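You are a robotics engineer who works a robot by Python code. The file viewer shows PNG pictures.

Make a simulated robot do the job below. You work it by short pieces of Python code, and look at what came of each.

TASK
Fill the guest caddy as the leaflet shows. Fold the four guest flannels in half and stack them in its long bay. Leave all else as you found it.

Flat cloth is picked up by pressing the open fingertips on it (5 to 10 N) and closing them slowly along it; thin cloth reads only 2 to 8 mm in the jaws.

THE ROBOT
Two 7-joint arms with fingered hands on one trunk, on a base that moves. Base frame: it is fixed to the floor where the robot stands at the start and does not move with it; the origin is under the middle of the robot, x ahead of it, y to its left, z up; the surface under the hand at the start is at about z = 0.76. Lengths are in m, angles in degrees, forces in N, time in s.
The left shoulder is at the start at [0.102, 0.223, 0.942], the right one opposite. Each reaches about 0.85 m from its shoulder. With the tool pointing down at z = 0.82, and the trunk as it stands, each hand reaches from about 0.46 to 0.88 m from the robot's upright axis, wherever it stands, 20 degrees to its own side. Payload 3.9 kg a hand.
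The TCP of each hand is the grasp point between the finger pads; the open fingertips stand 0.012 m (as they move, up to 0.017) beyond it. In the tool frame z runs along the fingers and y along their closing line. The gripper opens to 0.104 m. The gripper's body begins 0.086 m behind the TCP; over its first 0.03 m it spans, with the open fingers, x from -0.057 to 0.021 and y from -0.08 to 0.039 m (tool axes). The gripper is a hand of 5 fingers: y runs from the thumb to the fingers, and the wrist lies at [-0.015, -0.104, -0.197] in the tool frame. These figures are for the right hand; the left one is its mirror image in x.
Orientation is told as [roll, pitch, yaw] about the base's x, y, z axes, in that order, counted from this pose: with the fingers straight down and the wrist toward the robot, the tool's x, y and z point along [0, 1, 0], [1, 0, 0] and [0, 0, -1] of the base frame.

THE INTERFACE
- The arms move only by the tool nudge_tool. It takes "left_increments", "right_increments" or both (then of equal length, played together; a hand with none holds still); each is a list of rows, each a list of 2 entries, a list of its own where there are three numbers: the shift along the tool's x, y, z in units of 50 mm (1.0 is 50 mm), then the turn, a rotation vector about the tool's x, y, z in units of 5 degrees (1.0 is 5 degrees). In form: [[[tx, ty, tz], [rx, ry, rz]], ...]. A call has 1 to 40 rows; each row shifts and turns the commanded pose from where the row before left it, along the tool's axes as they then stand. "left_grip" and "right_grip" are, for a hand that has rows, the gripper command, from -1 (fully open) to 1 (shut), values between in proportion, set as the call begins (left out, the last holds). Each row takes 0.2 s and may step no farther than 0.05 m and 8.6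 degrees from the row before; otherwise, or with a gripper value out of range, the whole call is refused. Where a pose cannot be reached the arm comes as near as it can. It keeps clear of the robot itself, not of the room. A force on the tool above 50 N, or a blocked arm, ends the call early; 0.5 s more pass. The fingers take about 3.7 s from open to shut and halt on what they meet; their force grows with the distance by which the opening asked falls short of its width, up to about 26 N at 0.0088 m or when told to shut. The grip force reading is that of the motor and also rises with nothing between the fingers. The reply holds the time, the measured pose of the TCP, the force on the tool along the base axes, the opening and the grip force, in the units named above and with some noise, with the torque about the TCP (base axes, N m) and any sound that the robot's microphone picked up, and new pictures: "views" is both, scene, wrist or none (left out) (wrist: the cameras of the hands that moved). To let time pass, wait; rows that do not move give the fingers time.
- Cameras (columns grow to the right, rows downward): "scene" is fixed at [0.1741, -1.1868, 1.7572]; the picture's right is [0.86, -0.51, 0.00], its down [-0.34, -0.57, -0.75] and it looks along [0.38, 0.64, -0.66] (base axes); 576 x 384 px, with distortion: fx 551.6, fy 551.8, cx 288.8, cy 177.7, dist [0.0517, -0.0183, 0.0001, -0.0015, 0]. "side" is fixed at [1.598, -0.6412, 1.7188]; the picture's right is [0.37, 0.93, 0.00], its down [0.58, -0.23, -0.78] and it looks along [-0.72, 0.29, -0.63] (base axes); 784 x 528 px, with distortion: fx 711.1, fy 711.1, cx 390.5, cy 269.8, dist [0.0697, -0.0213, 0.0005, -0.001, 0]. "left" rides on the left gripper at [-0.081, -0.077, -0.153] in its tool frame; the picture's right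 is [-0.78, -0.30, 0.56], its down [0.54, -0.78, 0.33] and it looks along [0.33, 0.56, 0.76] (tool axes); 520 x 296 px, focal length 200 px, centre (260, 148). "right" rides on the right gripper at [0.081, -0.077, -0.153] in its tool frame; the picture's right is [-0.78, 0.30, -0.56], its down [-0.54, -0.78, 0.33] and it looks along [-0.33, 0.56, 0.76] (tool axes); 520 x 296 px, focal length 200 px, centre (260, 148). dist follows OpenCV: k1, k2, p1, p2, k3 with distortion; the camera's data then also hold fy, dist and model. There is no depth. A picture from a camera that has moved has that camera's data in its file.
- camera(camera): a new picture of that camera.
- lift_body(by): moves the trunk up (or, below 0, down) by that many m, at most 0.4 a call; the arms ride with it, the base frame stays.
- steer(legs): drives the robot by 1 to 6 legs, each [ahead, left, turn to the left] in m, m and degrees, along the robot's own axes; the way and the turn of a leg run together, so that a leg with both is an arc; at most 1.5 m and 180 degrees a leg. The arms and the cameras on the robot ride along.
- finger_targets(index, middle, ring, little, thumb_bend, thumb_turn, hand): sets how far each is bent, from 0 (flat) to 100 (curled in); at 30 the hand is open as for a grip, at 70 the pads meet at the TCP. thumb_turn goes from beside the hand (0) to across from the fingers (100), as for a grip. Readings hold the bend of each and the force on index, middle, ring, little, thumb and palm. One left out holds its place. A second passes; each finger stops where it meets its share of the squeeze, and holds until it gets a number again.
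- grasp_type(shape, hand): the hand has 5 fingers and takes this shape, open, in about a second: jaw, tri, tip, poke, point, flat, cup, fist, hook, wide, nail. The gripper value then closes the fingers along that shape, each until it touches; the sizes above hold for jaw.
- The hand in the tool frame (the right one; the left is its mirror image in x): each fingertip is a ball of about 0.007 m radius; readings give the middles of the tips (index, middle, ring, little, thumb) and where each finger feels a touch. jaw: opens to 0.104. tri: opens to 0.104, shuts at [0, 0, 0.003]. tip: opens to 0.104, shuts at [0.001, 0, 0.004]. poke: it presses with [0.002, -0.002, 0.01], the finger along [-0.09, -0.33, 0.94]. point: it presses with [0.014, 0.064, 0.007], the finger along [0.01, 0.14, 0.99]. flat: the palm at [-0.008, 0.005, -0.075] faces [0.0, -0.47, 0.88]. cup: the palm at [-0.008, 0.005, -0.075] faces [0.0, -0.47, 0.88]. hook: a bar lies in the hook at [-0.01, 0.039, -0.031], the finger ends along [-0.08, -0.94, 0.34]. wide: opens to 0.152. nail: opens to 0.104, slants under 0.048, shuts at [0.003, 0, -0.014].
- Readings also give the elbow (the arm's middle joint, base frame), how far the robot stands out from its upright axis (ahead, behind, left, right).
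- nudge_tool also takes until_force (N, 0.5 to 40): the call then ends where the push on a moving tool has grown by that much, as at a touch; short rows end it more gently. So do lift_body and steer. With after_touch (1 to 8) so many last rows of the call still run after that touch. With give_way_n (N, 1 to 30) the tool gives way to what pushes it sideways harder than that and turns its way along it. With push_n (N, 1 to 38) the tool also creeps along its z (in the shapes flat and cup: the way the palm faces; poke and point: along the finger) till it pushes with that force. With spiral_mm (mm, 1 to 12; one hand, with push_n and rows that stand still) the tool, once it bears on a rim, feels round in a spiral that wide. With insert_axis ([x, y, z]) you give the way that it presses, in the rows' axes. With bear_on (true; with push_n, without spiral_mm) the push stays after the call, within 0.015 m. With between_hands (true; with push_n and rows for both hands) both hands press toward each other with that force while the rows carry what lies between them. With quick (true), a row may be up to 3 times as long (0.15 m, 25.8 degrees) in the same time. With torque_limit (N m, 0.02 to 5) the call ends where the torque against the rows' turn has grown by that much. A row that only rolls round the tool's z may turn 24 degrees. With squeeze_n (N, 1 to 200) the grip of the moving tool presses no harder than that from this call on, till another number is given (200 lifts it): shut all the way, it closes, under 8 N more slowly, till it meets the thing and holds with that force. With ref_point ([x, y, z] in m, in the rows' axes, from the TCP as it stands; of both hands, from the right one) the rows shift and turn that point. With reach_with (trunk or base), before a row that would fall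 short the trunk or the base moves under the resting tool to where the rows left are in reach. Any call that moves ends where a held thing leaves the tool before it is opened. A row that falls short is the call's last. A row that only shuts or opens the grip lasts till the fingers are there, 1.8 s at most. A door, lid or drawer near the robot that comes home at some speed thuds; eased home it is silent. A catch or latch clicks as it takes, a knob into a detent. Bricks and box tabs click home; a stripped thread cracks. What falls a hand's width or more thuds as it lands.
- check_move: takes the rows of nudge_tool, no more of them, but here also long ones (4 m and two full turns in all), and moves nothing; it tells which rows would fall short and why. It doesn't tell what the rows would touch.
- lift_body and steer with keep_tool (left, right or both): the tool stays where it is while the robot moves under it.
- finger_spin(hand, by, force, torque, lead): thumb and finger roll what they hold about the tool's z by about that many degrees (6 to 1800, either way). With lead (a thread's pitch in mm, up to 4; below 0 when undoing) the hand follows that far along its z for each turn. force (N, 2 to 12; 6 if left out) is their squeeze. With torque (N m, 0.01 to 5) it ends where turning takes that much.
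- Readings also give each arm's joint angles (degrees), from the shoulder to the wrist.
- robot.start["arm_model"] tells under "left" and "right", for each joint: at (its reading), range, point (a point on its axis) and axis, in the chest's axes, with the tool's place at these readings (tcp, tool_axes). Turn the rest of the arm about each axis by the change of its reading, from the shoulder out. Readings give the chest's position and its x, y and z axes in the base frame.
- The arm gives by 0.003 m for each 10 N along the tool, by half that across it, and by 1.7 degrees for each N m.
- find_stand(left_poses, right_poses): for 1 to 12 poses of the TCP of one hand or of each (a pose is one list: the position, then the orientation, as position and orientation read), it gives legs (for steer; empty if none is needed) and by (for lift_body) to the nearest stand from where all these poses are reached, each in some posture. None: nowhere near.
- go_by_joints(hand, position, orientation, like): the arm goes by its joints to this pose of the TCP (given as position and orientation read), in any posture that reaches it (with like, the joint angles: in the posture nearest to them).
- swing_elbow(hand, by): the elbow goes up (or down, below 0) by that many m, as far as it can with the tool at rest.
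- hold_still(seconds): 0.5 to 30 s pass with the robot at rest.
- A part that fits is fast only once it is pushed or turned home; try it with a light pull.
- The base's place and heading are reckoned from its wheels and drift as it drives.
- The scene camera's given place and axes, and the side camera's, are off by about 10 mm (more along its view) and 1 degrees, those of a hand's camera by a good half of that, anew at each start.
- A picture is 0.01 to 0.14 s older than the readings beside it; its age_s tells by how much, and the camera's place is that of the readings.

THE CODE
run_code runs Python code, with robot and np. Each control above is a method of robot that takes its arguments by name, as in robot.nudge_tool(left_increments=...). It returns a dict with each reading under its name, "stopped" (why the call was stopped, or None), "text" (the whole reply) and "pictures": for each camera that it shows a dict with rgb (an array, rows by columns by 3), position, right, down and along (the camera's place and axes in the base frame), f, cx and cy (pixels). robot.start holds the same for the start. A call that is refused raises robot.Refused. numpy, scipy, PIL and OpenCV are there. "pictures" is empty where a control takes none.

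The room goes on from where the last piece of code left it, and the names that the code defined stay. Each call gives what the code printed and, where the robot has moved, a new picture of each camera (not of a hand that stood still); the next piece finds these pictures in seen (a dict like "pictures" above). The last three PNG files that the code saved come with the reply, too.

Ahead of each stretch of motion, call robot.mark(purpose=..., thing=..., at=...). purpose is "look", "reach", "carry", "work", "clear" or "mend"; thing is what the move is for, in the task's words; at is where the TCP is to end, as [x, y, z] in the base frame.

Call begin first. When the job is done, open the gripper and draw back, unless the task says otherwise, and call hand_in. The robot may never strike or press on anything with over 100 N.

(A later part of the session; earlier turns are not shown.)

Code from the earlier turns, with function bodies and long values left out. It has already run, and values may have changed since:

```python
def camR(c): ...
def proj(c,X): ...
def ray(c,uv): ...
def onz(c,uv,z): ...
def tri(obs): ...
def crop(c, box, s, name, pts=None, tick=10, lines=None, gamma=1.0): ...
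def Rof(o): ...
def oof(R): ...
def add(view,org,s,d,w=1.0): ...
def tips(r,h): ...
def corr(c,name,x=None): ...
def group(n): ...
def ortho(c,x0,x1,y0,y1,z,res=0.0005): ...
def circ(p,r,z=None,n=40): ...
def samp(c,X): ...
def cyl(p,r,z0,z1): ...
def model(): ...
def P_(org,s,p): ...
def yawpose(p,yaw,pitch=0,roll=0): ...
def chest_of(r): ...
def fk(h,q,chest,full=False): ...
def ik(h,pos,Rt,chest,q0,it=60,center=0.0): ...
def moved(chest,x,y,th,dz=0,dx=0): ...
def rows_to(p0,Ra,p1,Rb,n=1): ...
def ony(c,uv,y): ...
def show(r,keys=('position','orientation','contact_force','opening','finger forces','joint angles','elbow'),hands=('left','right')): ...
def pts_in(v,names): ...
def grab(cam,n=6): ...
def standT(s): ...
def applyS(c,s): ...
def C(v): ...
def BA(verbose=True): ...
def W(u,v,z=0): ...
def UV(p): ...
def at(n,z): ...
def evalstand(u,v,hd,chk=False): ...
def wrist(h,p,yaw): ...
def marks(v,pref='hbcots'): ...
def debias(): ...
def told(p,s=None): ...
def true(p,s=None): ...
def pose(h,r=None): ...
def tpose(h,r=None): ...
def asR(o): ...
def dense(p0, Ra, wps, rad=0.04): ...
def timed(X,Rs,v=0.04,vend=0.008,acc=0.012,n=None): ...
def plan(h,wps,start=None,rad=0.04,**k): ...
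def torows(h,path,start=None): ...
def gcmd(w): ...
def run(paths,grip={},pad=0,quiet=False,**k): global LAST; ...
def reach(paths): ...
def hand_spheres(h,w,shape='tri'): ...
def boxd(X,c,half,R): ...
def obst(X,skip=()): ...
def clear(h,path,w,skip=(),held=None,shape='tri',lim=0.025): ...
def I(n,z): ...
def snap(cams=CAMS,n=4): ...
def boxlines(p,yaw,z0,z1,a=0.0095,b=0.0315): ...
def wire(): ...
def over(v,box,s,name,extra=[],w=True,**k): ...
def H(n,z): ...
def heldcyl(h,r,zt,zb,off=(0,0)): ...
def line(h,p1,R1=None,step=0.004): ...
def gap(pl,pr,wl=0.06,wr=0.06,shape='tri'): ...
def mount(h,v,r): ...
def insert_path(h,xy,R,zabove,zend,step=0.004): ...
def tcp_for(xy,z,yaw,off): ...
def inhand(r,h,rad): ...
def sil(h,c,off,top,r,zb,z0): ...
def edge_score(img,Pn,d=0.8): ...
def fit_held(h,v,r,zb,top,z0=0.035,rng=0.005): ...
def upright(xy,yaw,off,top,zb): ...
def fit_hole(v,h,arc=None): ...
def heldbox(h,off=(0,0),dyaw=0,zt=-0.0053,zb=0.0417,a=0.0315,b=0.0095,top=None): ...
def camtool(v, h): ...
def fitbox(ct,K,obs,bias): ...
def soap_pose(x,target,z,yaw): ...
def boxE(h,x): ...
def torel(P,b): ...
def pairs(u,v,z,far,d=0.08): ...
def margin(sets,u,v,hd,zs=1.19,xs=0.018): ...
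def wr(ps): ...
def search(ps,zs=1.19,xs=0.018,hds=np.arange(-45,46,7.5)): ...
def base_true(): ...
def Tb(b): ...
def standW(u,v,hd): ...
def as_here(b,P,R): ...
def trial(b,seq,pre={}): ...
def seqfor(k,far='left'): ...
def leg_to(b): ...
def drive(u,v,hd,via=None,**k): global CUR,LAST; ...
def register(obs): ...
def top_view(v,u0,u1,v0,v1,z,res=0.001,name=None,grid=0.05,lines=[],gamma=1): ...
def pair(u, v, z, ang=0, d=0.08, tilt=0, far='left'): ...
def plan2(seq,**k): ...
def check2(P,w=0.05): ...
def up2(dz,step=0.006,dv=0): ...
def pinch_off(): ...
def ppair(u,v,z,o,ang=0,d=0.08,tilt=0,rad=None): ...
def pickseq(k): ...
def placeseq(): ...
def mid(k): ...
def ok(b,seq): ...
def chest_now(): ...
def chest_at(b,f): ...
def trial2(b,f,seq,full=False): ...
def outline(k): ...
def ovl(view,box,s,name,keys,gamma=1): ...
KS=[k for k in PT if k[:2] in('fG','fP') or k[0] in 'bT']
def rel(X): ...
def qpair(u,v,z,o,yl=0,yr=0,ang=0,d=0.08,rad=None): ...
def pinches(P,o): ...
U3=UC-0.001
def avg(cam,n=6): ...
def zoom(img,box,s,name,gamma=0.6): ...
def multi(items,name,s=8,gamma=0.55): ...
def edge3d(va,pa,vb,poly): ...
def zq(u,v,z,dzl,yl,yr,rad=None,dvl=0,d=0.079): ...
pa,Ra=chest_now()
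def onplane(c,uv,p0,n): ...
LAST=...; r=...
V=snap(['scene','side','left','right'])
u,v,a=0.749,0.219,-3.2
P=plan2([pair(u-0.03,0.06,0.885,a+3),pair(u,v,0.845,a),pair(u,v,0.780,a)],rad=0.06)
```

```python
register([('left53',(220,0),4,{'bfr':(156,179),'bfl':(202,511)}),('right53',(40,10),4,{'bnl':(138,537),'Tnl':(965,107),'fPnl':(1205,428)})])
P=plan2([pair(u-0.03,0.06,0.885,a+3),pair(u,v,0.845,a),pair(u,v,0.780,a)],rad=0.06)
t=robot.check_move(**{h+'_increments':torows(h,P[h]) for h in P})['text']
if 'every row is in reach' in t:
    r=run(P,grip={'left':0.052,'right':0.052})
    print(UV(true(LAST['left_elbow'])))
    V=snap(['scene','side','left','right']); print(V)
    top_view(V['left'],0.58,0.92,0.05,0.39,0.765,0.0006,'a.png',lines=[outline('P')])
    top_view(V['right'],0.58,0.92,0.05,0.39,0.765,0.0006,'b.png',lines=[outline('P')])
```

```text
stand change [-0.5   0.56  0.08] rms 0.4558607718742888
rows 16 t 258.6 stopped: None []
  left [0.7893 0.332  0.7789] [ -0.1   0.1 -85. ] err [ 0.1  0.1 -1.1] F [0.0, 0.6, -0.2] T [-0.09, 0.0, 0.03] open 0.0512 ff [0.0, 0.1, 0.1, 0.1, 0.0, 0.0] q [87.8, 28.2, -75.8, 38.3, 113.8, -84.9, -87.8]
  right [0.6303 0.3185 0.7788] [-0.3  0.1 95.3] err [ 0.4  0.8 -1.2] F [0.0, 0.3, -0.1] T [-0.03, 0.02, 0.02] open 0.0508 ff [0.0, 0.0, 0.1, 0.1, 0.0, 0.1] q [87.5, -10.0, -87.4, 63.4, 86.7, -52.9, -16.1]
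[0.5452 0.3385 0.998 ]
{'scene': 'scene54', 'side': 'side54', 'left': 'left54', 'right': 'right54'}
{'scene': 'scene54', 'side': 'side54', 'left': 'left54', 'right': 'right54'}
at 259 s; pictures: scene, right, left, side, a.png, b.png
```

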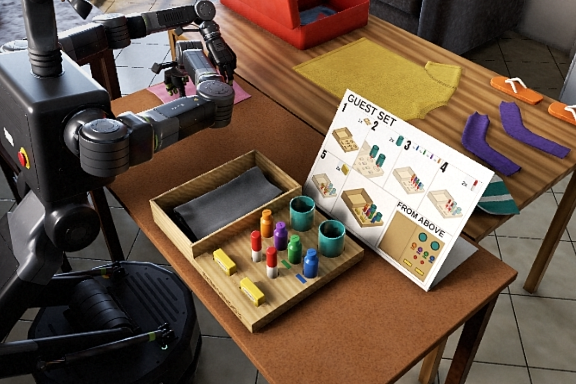

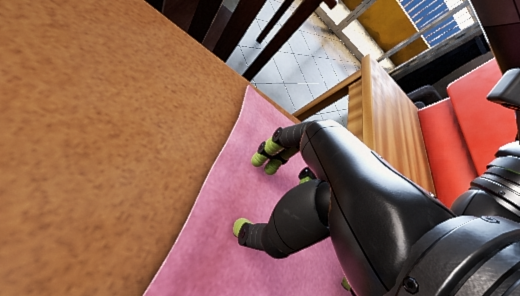

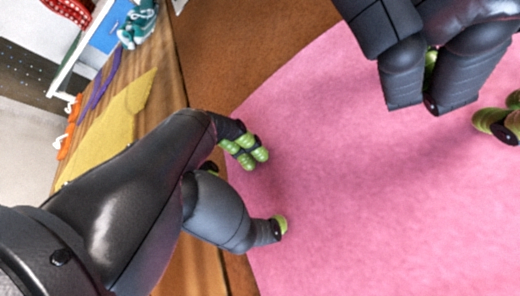

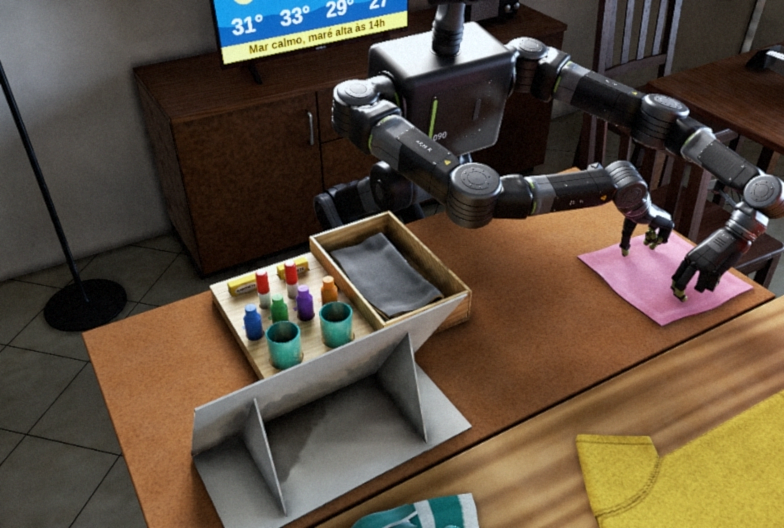

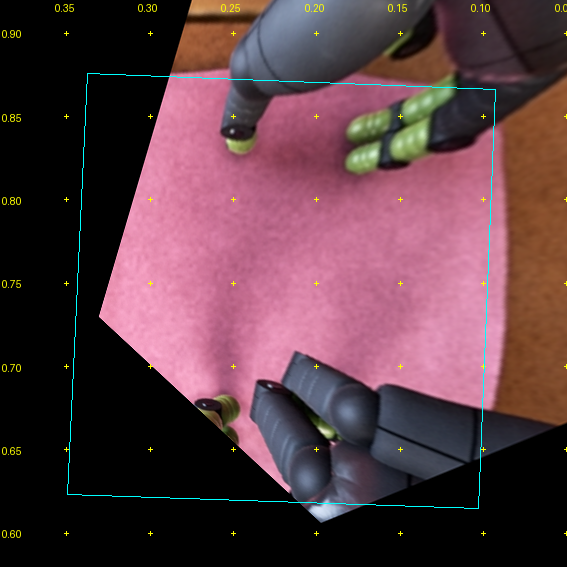

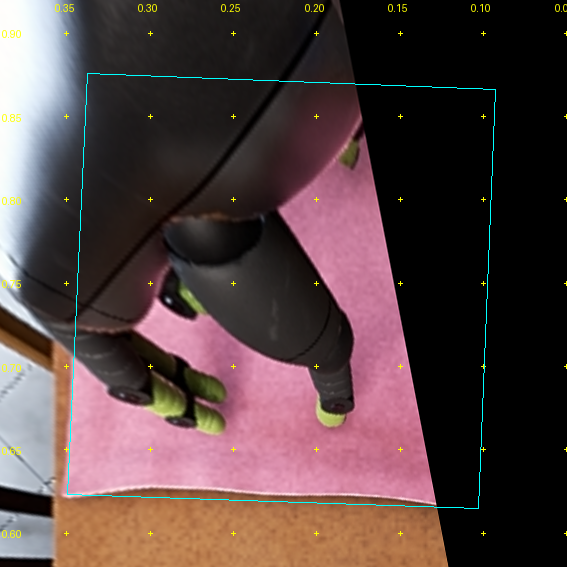

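```python
r=run({'left':[],'right':[]},pad=7,push_n=7.5)
print([UV(tpose(h)[0]) for h in('left','right')])
if min(LAST['left_contact_force'][2],LAST['right_contact_force'][2])>4.5:
    r=run({'left':[],'right':[]},pad=11,push_n=7.5,grip={'left':0,'right':0},squeeze_n=15)
V=snap(['scene','side','left','right']); print(V)
print(LAST['left_fingertips'],LAST['right_fingertips'])
crop(C(V['side']),(570,200,770,340),5,'a.png')
crop(C(V['left']),(200,130,360,240),7,'b.png')
crop(C(V['right']),(190,130,320,240),7,'c.png')
```

```text
rows 7 t 260.6 stopped: None []
  left [0.7892 0.3311 0.774 ] [  0.1  -0.3 -85.1] err None F [-0.7, 0.1, 7.7] T [-0.02, -0.03, 0.01] open 0.0522 ff [0.1, 0.0, 0.0, 0.1, 0.1, 0.0] q [87.2, 27.6, -75.4, 36.9, 113.8, -84.8, -89.0]
  right [0.6299 0.3185 0.7739] [-0.4 -0.2 95.3] err None F [0.2, -0.7, 8.9] T [-0.04, -0.06, -0.01] open 0.052 ff [0.0, 0.0, 0.0, 0.1, 0.1, 0.0] q [86.8, -10.1, -87.4, 62.9, 86.3, -52.3, -16.7]
[array([0.8287, 0.2137, 0.774 ]), array([0.6693, 0.2242, 0.7739])]
rows 11 t 265.3 stopped: None []
  left [0.7903 0.3288 0.7747] [  0.3  -0.7 -85. ] err None F [1.2, -3.4, 9.0] T [-0.12, 0.02, 0.11] open 0.0086 ff [0.1, 0.0, 0.0, 0.1, 0.1, 0.1] q [87.1, 27.6, -75.1, 37.1, 113.8, -84.6, -88.9]
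  right [0.629  0.3207 0.774 ] [-0.2 -0.5 95.3] err None F [-0.7, 5.6, 7.2] T [0.08, 0.0, -0.01] open 0.0074 ff [0.1, 0.0, 0.1, 0.0, 0.0, 0.1] q [86.5, -10.3, -87.1, 62.6, 86.4, -52.2, -16.9]
{'scene': 'scene55', 'side': 'side55', 'left': 'left55', 'right': 'right55'}
{'scene': 'scene55', 'side': 'side55', 'left': 'left55', 'right': 'right55'}
[[-0.0092, 0.0118, 0.0049], [0.0094, 0.011, 0.003], [0.0254, -0.0042, -0.0669], [0.0379, -0.0059, -0.071], [-0.0018, -0.0031, -0.0002]] [[0.0074, 0.0089, 0.004], [-0.0096, 0.0069, 0.0031], [-0.025, -0.0042, -0.0655], [-0.0375, -0.0058, -0.0702], [0.001, -0.0096, 0.0008]]
at 265 s; pictures: scene, right, left, side, a.png, b.png, c.png
```

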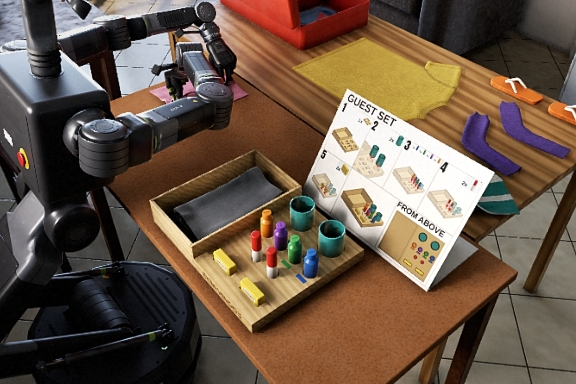

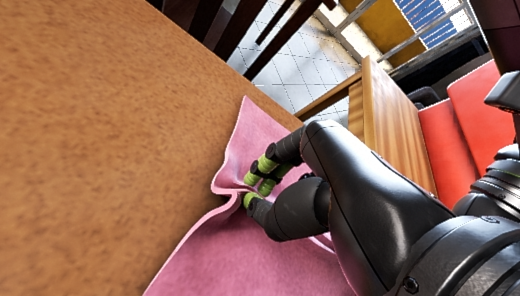

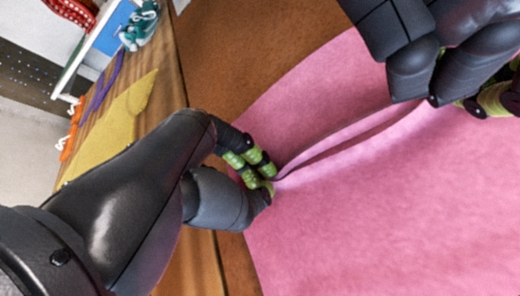

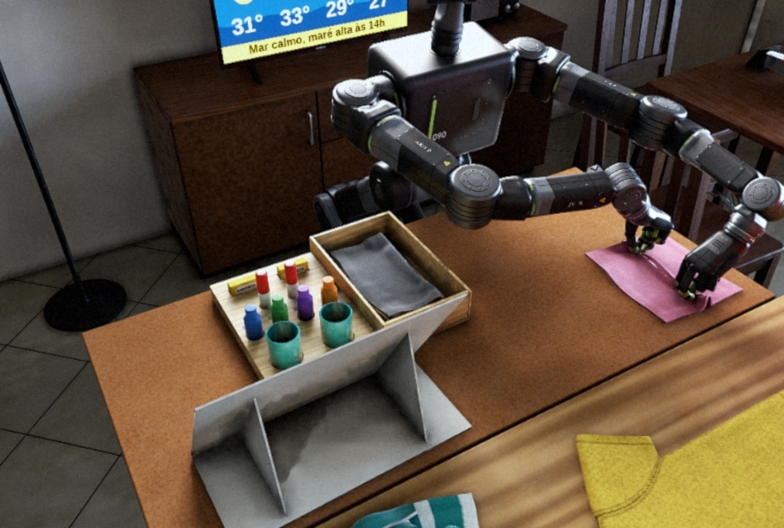

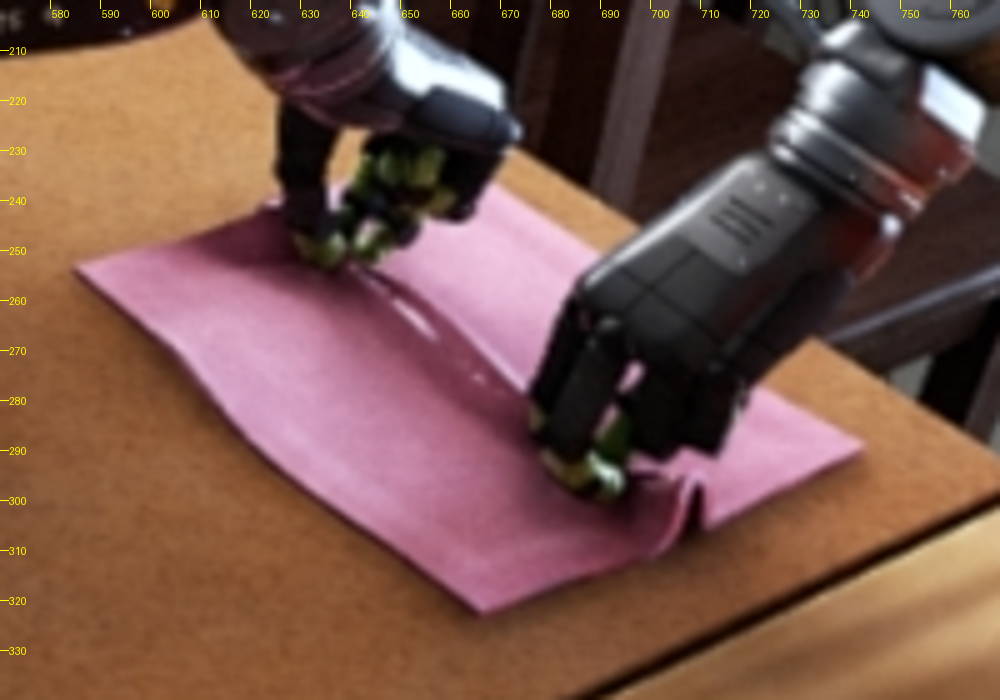

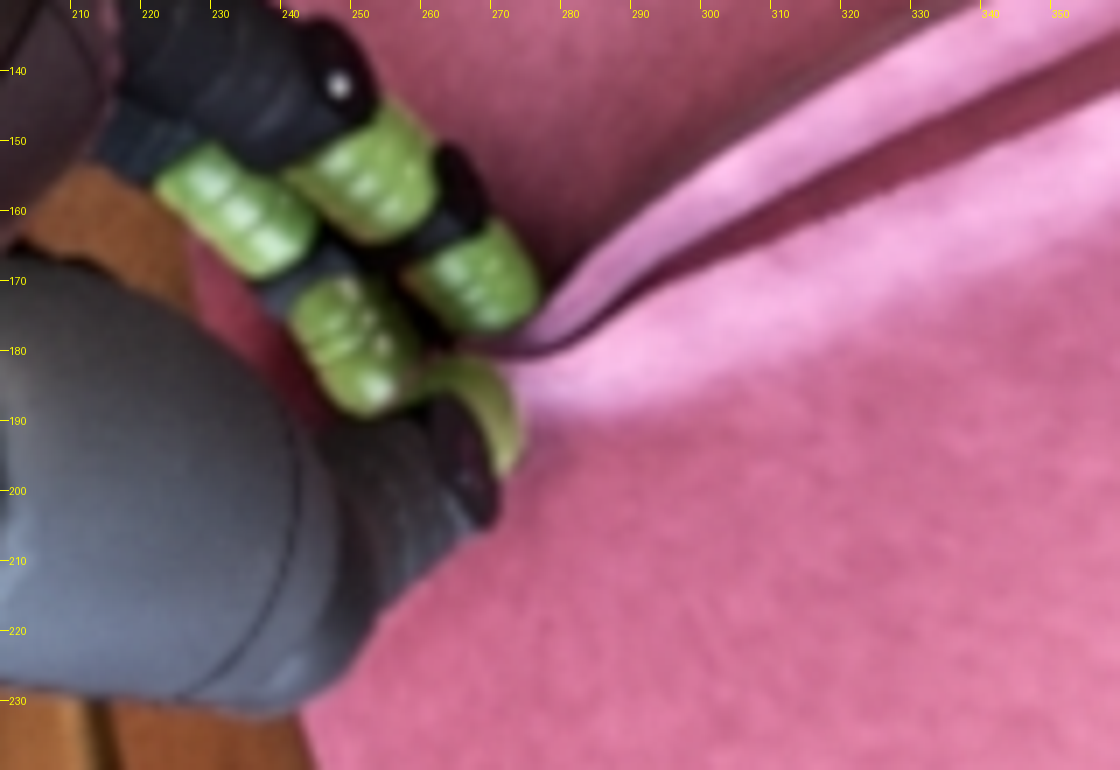

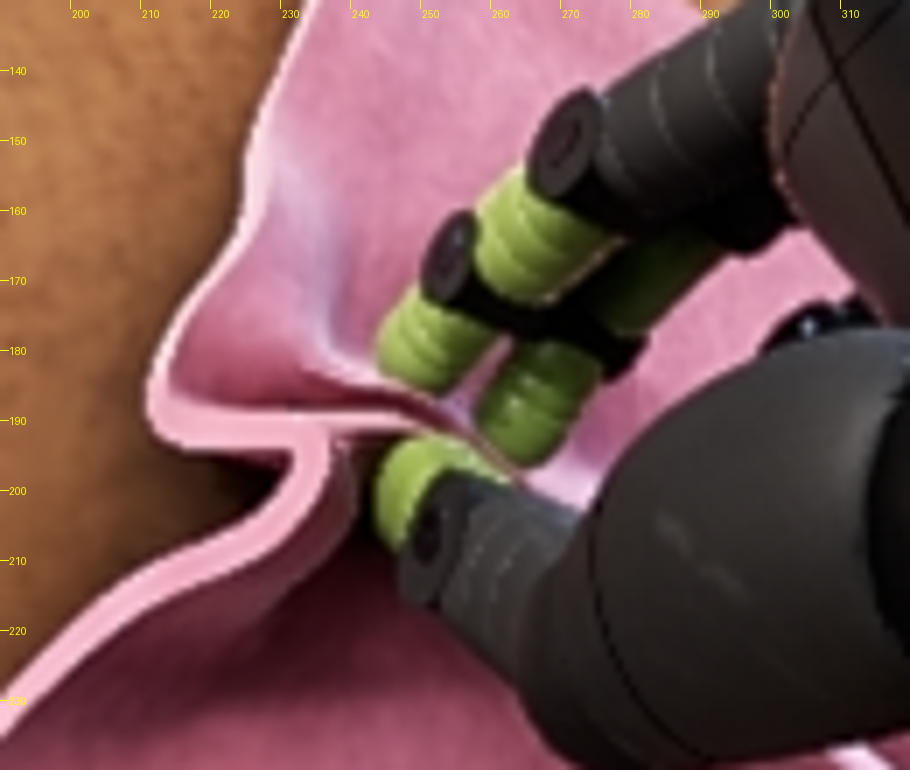

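```python
robot.mark(purpose="work",thing="pink flannel",at=[float(x) for x in W(u-0.03,v-0.02,0.975)])
P=plan2([pair(u,v,0.92,a),pair(u-0.035,v-0.02,0.98,a)],v=0.02,acc=0.002,rad=0.03)
P0=up2(0.015,0.005); P={h:P0[h]+[q for q in P[h] if q[0][2]>P0[h][-1][0][2]+0.004] for h in P}
print(len(P['left']),len(P['right']))
t=robot.check_move(**{h+'_increments':torows(h,P[h]) for h in P})['text']; print(t[:100])
if 'every row is in reach' in t and len(P['left'])==len(P['right']):
    r=run(P)
    V=snap(['scene','side','left','right']); print(V)
    crop(C(V['side']),(580,110,780,290),5,'a.png')
    crop(C(V['left']),(220,80,520,280),3.5,'b.png')
    crop(C(V['right']),(150,140,350,280),5,'c.png')
```

```text
19 19
every row is in reach
left fingertips at the last pose, as now bent (base frame): [[0.747, 0.292, 0.
rows 19 t 269.8 stopped: None []
  left [0.757  0.3079 0.9745] [ -0.1   0.4 -85. ] err [-0.5  0.8 -5.5] F [-0.3, 0.0, -0.2] T [-0.01, -0.01, 0.03] open 0.0068 ff [0.0, 0.1, 0.0, 0.1, 0.1, 0.0] q [103.5, 34.0, -71.1, 54.9, 115.5, -96.6, -66.4]
  right [0.599  0.2923 0.9753] [ 0.2  0.5 94.7] err [ 0.9 -0.6 -4.7] F [-0.1, 0.4, -0.2] T [-0.06, -0.02, 0.02] open 0.0 ff [0.0, 0.1, 0.1, 0.1, 0.0, 0.0] q [113.3, -5.0, -84.8, 74.0, 105.7, -61.0, -5.6]
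{'scene': 'scene56', 'side': 'side56', 'left': 'left56', 'right': 'right56'}
{'scene': 'scene56', 'side': 'side56', 'left': 'left56', 'right': 'right56'}
at 270 s; pictures: scene, right, left, side, a.png, b.png, c.png
```

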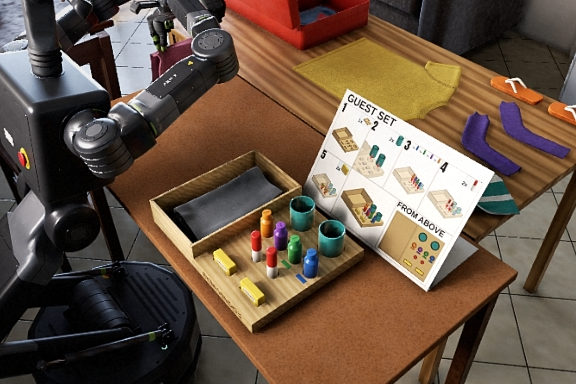

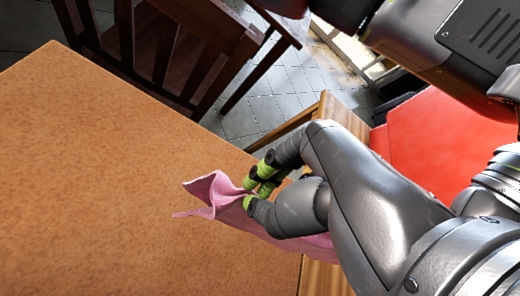

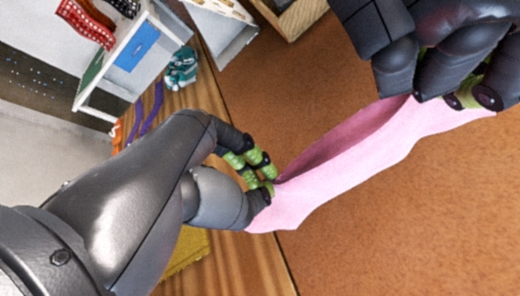

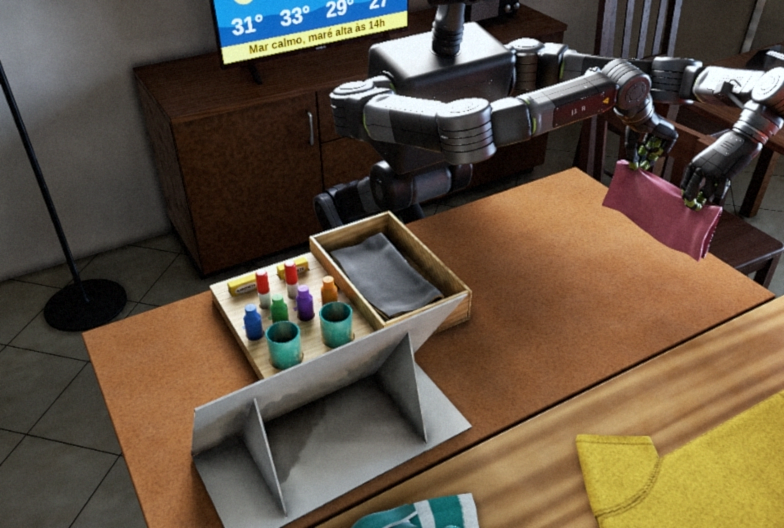

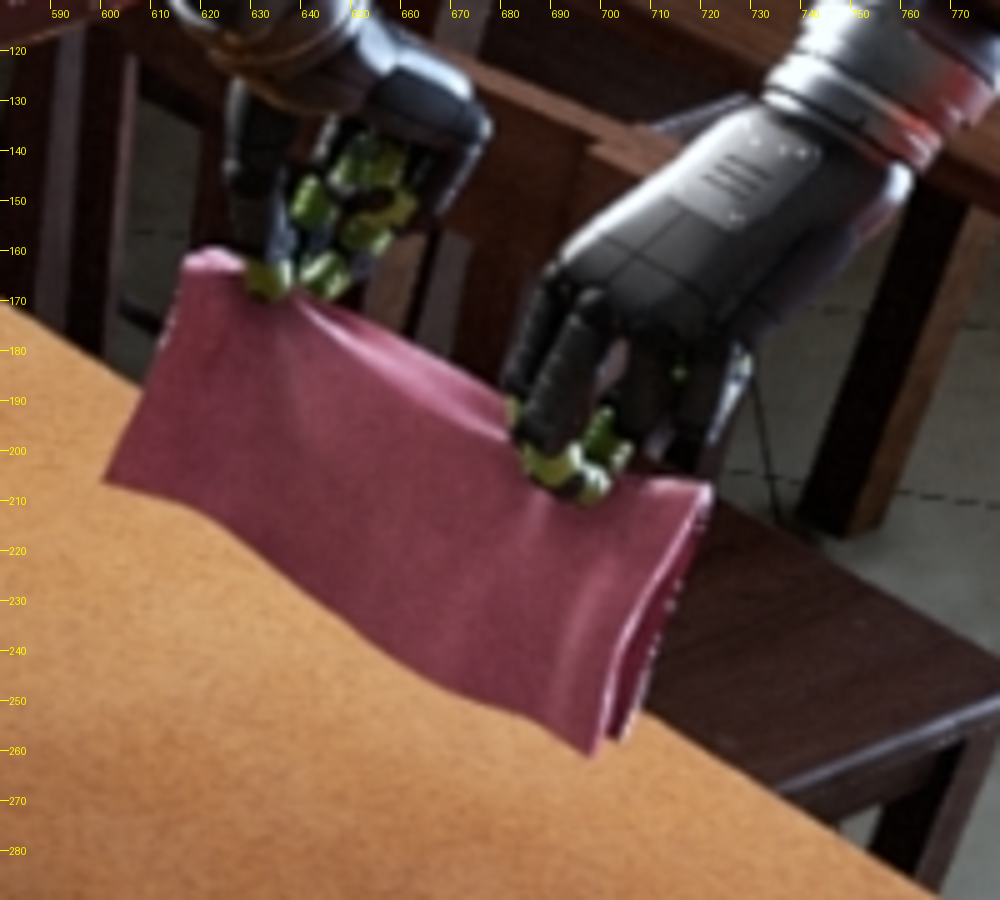

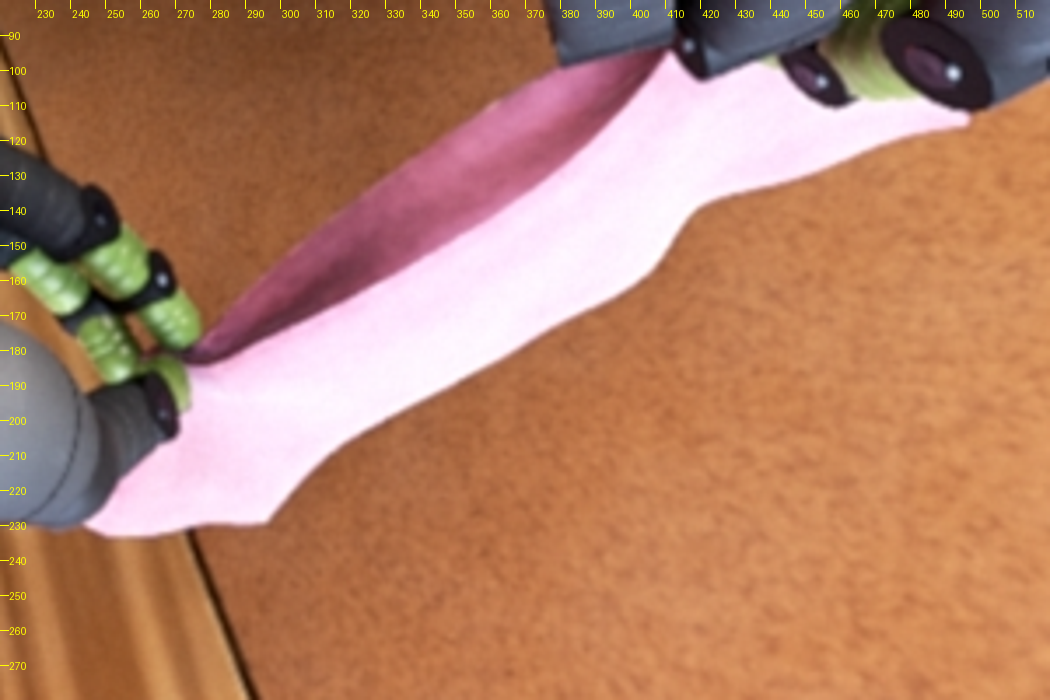

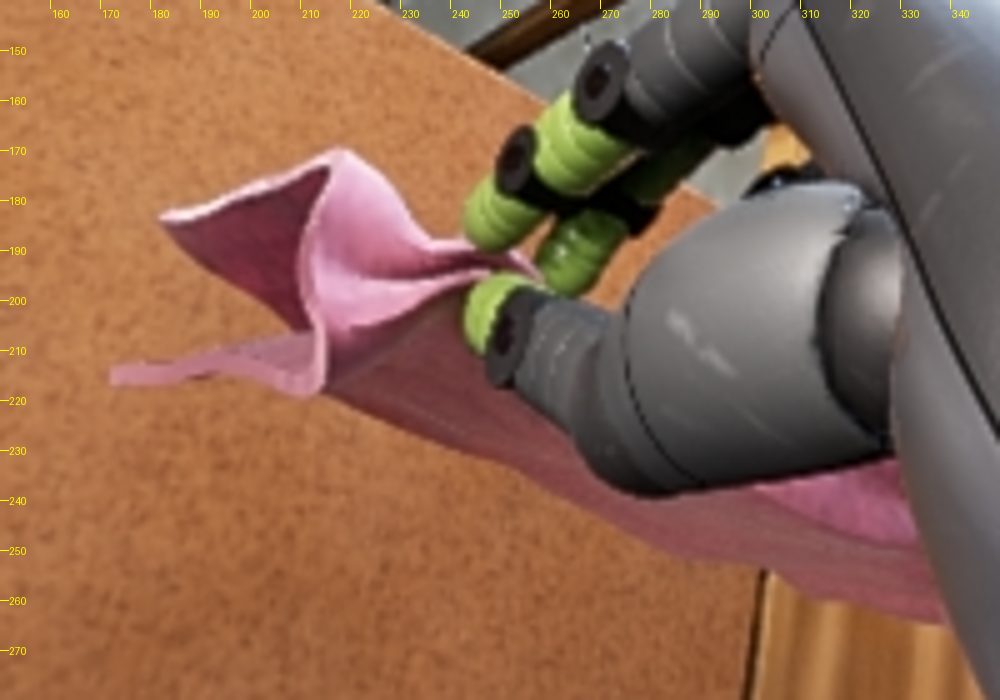

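```python
V=snap(['scene','side','left','right']); print(V)
s_,l_,r_=C(V['side']),C(V['left']),C(V['right'])
crop(s_,(580,110,780,290),5,'a.png'); crop(l_,(220,80,520,280),3.5,'b.png'); crop(r_,(150,140,350,280),5,'c.png')
print('near right',rel(tri([(C('side56'),np.array((600.5,206))),(C('right56'),np.array((172,215)))])))
print('near left',rel(tri([(C('left56'),np.array((497,115))),(C('right56'),np.array((182,183.5)))])))
print('far left',rel(tri([(C('side56'),np.array((705,258))),(C('left56'),np.array((296,229)))])))
zb=tpose('left')[0][2]-0.107
print('left layer',[rel(onz(C('left56'),np.array(p),zb))[:2].tolist() for p in [(296,229),(315,209),(345,192),(378,173),(405,159),(420,139),(450,130),(475,120),(497,115)]])
print('right layer',[rel(onz(C('side56'),np.array(p),zb))[:2].tolist() for p in [(600.5,206),(620,212),(645,231),(668,247),(686,254),(699,261.5)]])
print(LAST['left_fingertips'],LAST['right_fingertips'])
```

```text
{'scene': 'scene57', 'side': 'side57', 'left': 'left57', 'right': 'right57'}
{'scene': 'scene57', 'side': 'side57', 'left': 'left57', 'right': 'right57'}
near right [-0.122  -0.0338 -0.1149]
near left [-0.1298  0.008  -0.1161]
far left [ 0.1141  0.0225 -0.1164]
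left layer [[0.1102, 0.024], [0.0752, 0.0123], [0.032, 0.0104], [-0.0108, 0.0082], [-0.0415, 0.008], [-0.0656, -0.0035], [-0.0909, 0.0027], [-0.1116, 0.0053], [-0.126, 0.0105]]
right layer [[-0.1143, -0.0439], [-0.0771, -0.0231], [0.0001, -0.0257], [0.0625, -0.0244], [0.0956, -0.0105], [0.1246, -0.0066]]
[[-0.0101, 0.0111, 0.0037], [0.009, 0.0108, 0.0019], [0.0254, -0.0042, -0.0669], [0.0379, -0.0059, -0.071], [-0.0011, -0.0037, 0.0007]] [[0.0083, 0.0059, 0.0053], [-0.01, 0.005, 0.0039], [-0.025, -0.0042, -0.0655], [-0.0375, -0.0058, -0.0702], [0.0, -0.0114, 0.0023]]
at 271 s; pictures: a.png, b.png, c.png
```

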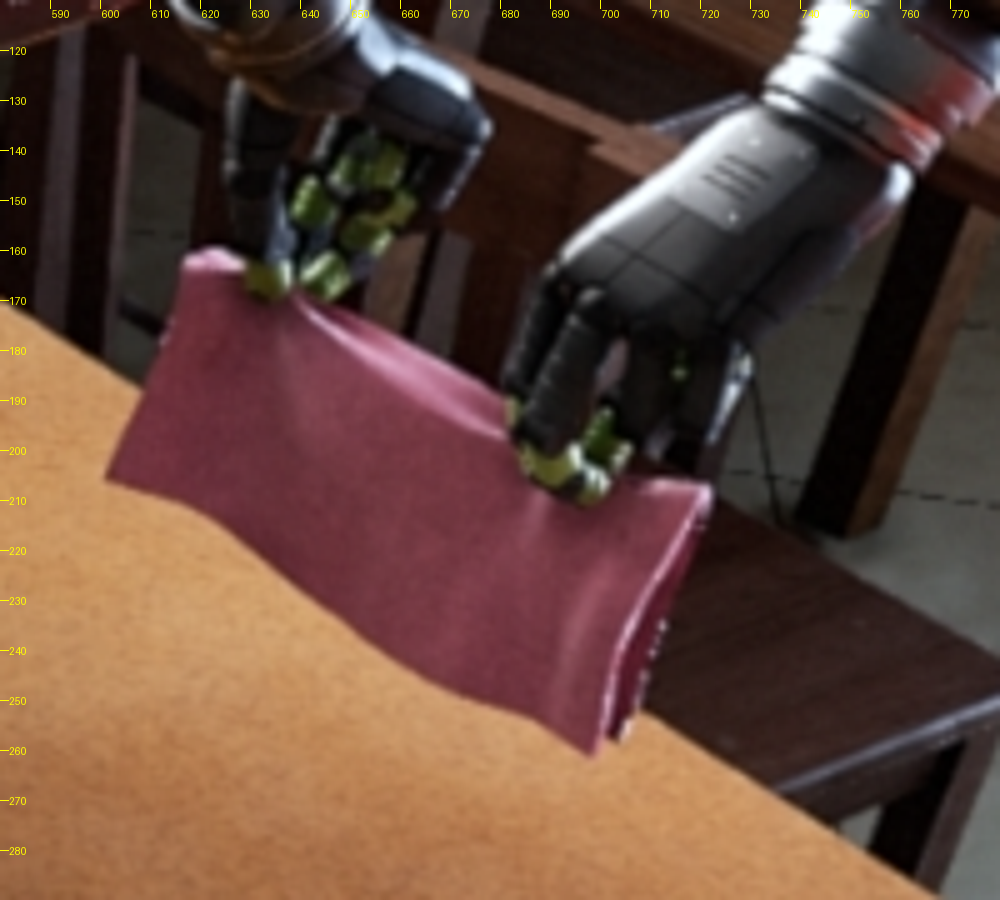

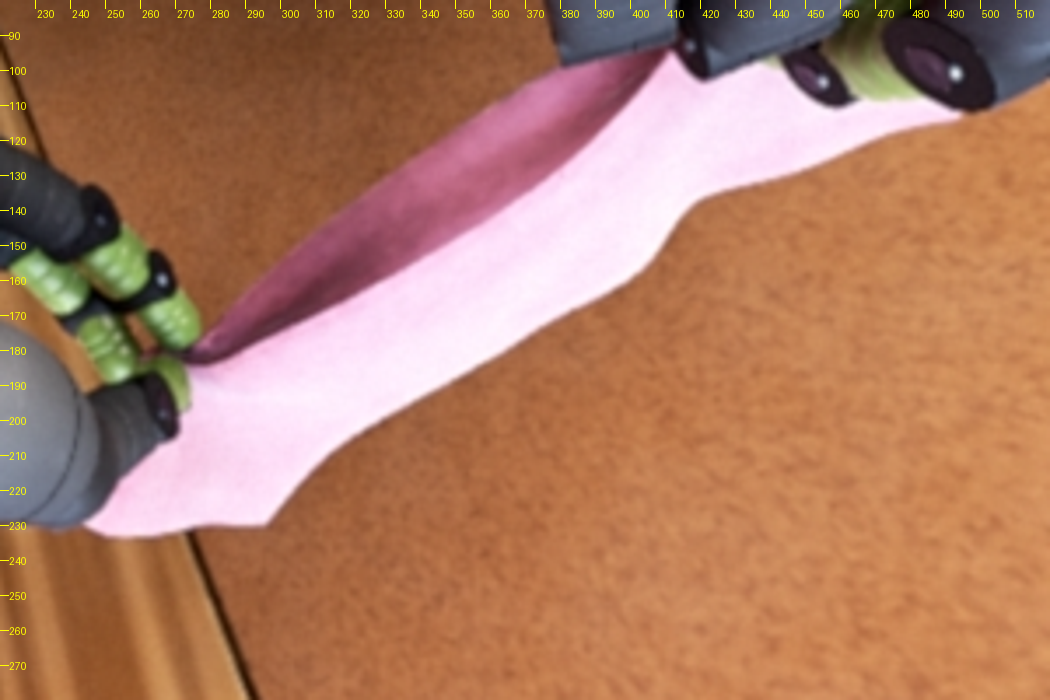

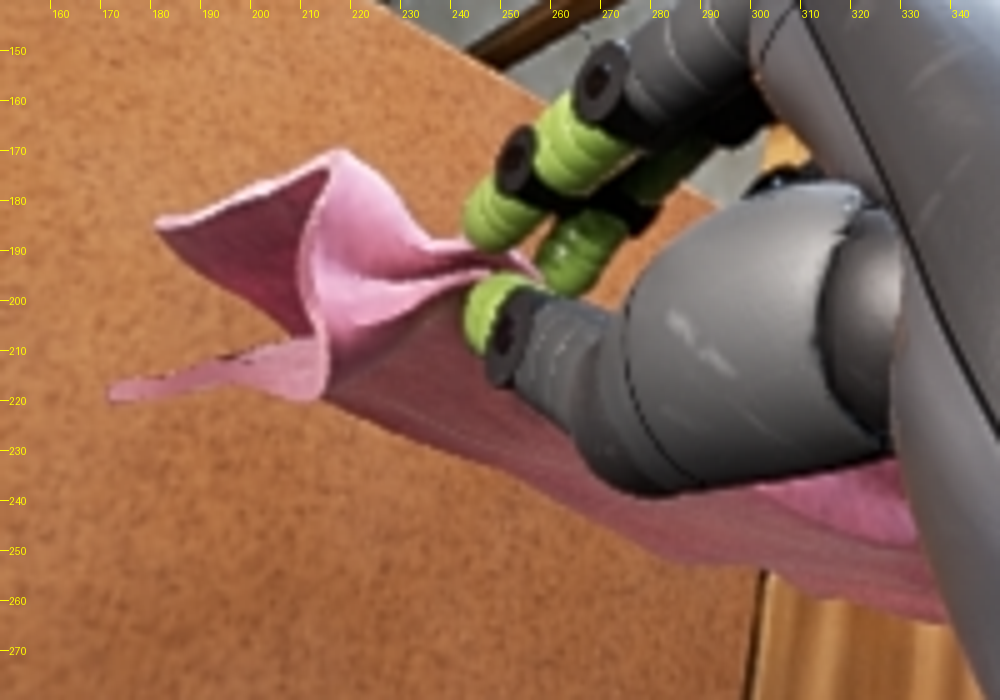

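```python
o=pinch_off(); print(o)
print('pinch spacing',np.linalg.norm((tpose('left')[0]+tpose('left')[1]@[0,o['left'],0])-(tpose('right')[0]+tpose('right')[1]@[0,o['right'],0])))
YL,YR=-22,0
seq=[zq(0.62,-0.1,0.98,0,-10,0),zq(U3,-0.362,0.985,0,YL,YR),zq(U3,-0.393,0.915,0.004,YL,YR,dvl=-0.01),zq(U3,-0.334,0.888,0.008,YL,YR),zq(U3,-0.279,0.832,0.002,-8,0),zq(U3,-0.276,0.95,0,-5,0)]
res={}
for b in [(0.195,-0.05,-20),(0.18,-0.05,-20),(0.19,-0.035,-25)]:
    res[b]=trial(standW(*b),seq); print(b,res[b])
b=(0.18,-0.05,-20)
if res[b]==['every row is in reach']:
    robot.mark(purpose="carry",thing="pink flannel",at=[float(x) for x in W(U3,-0.28,0.832)])
    r=drive(*b)
    V=snap(['scene','side','left','right']); print(V)
    ovl(V['left'],(200,0,460,296),4,'a.png',KS)
    ovl(V['right'],(0,0,350,296),3.5,'b.png',KS)
```

```text
{'left': np.float64(0.0036250000000000006), 'right': np.float64(-0.002975)}
pinch spacing 0.15877081353216654
(0.195, -0.05, -20) ['every row is in reach']
(0.18, -0.05, -20) ['every row is in reach']
(0.19, -0.035, -25) ['every row is in reach']
leg [ -0.016  -0.022 -20.947]
stopped None base [ 0.1826 -0.0455] -19.652872125089146
left [ 0.8162 -0.0476  0.9741] [  -0.1    0.4 -114. ] 0.0068 [0.1, 0.0, 0.1, 0.0, 0.1, 0.0]
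right [0.6697 0.0158 0.9747] [ 0.2  0.6 65.7] 0.0 [0.0, 0.0, 0.0, 0.1, 0.0, 0.1]
{'scene': 'scene58', 'side': 'side58', 'left': 'left58', 'right': 'right58'}
{'scene': 'scene58', 'side': 'side58', 'left': 'left58', 'right': 'right58'}
at 273 s; pictures: scene, right, left, side, a.png, b.png
```

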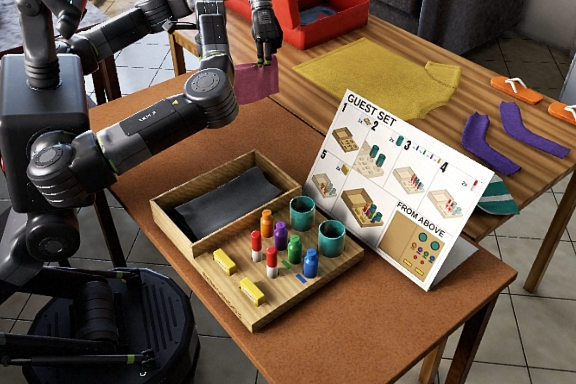

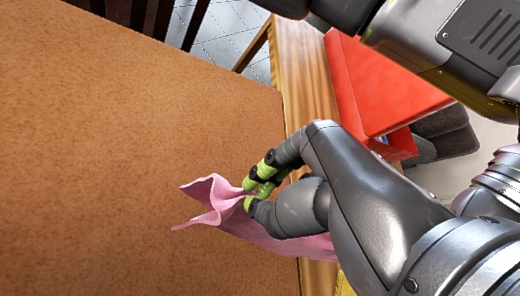

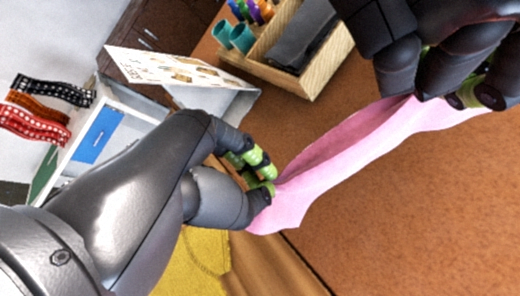

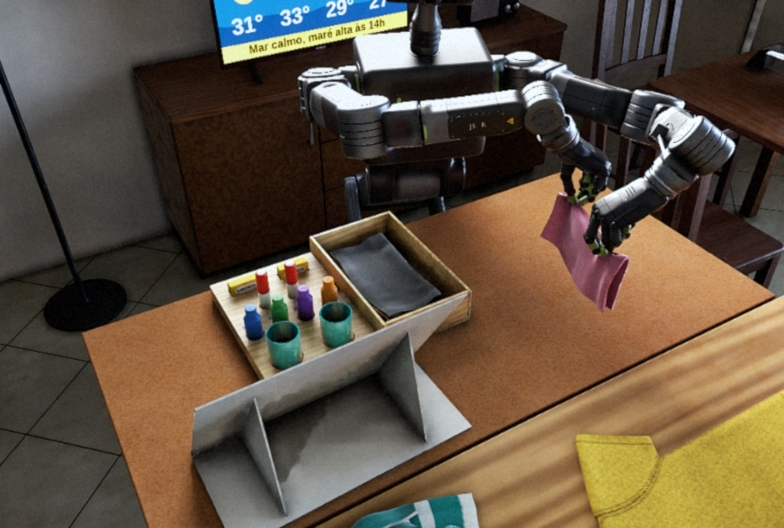

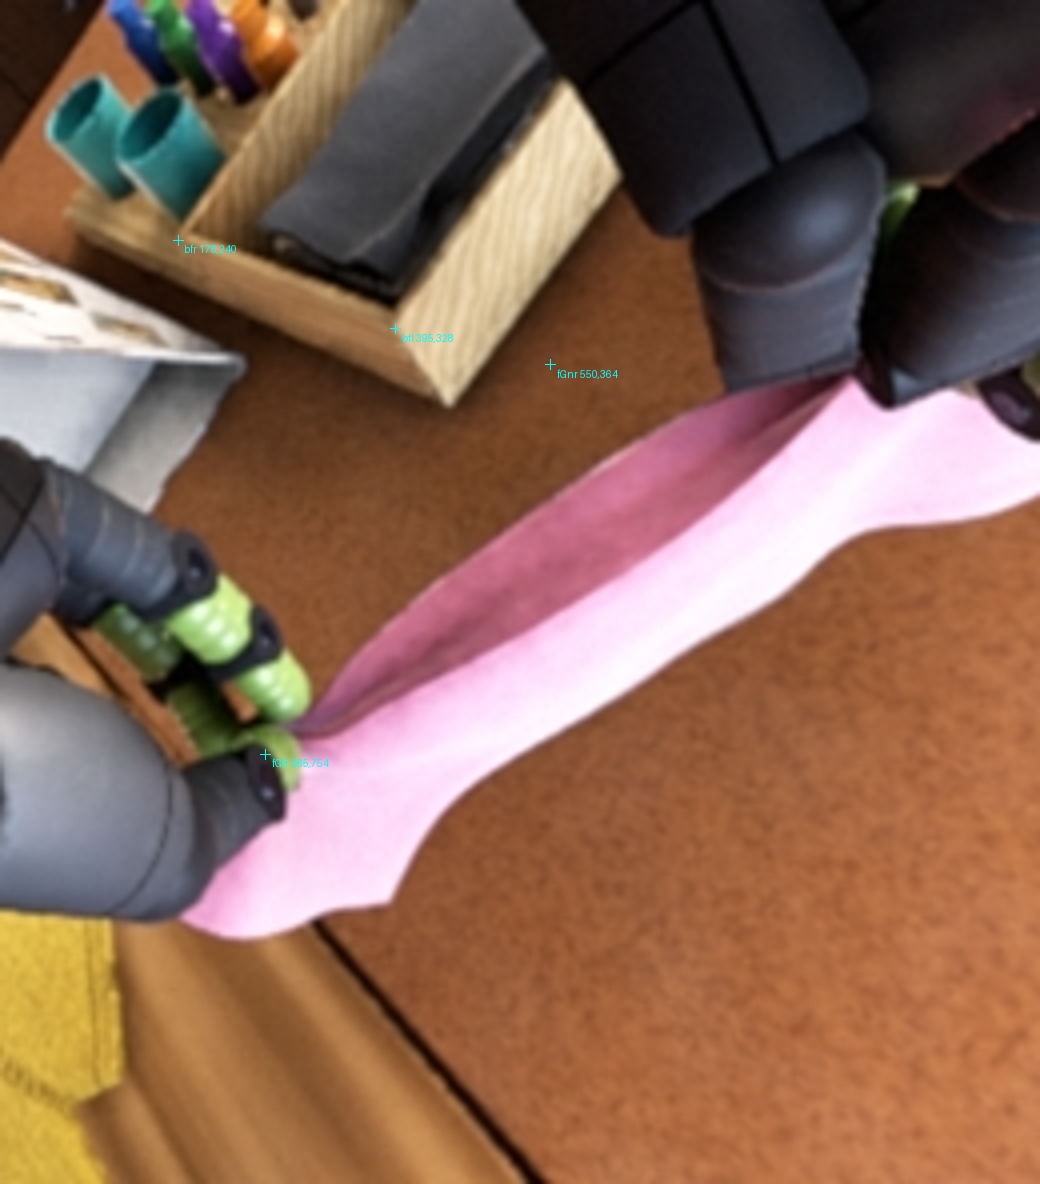

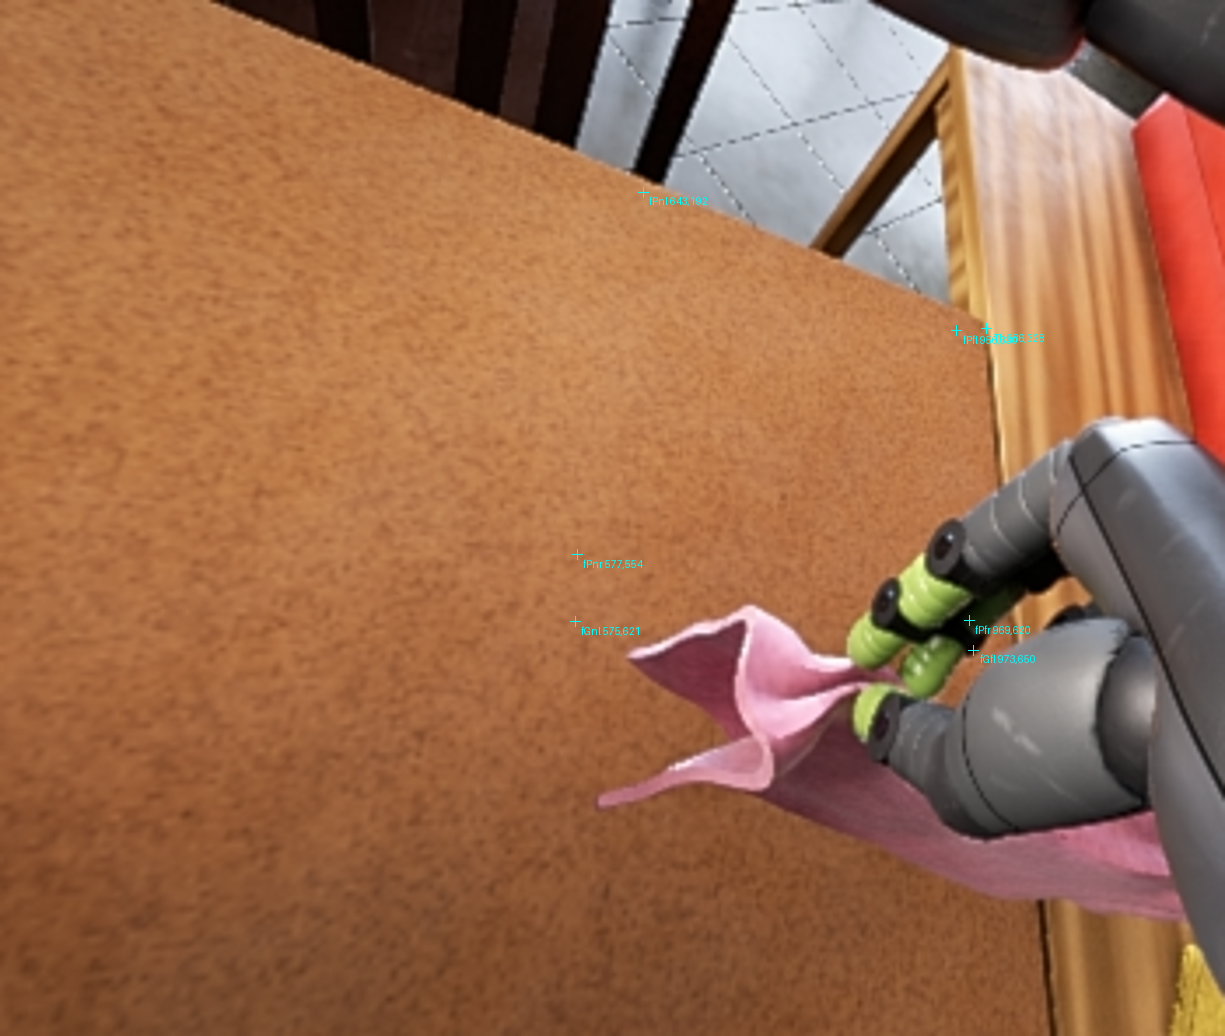

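```python
V=snap(['scene','side','left','right']); print(V)
ovl(V['left'],(220,0,370,110),7,'a.png',KS,gamma=0.6)
lf=avg('left',8); zoom(lf,(245,30,325,95),13,'b.png',0.45)
ovl(V['right'],(230,50,330,130),6,'c.png',['Tfl'])
```

```text
{'scene': 'scene59', 'side': 'side59', 'left': 'left59', 'right': 'right59'}
{'scene': 'scene59', 'side': 'side59', 'left': 'left59', 'right': 'right59'}
at 276 s; pictures: a.png, b.png, c.png
```

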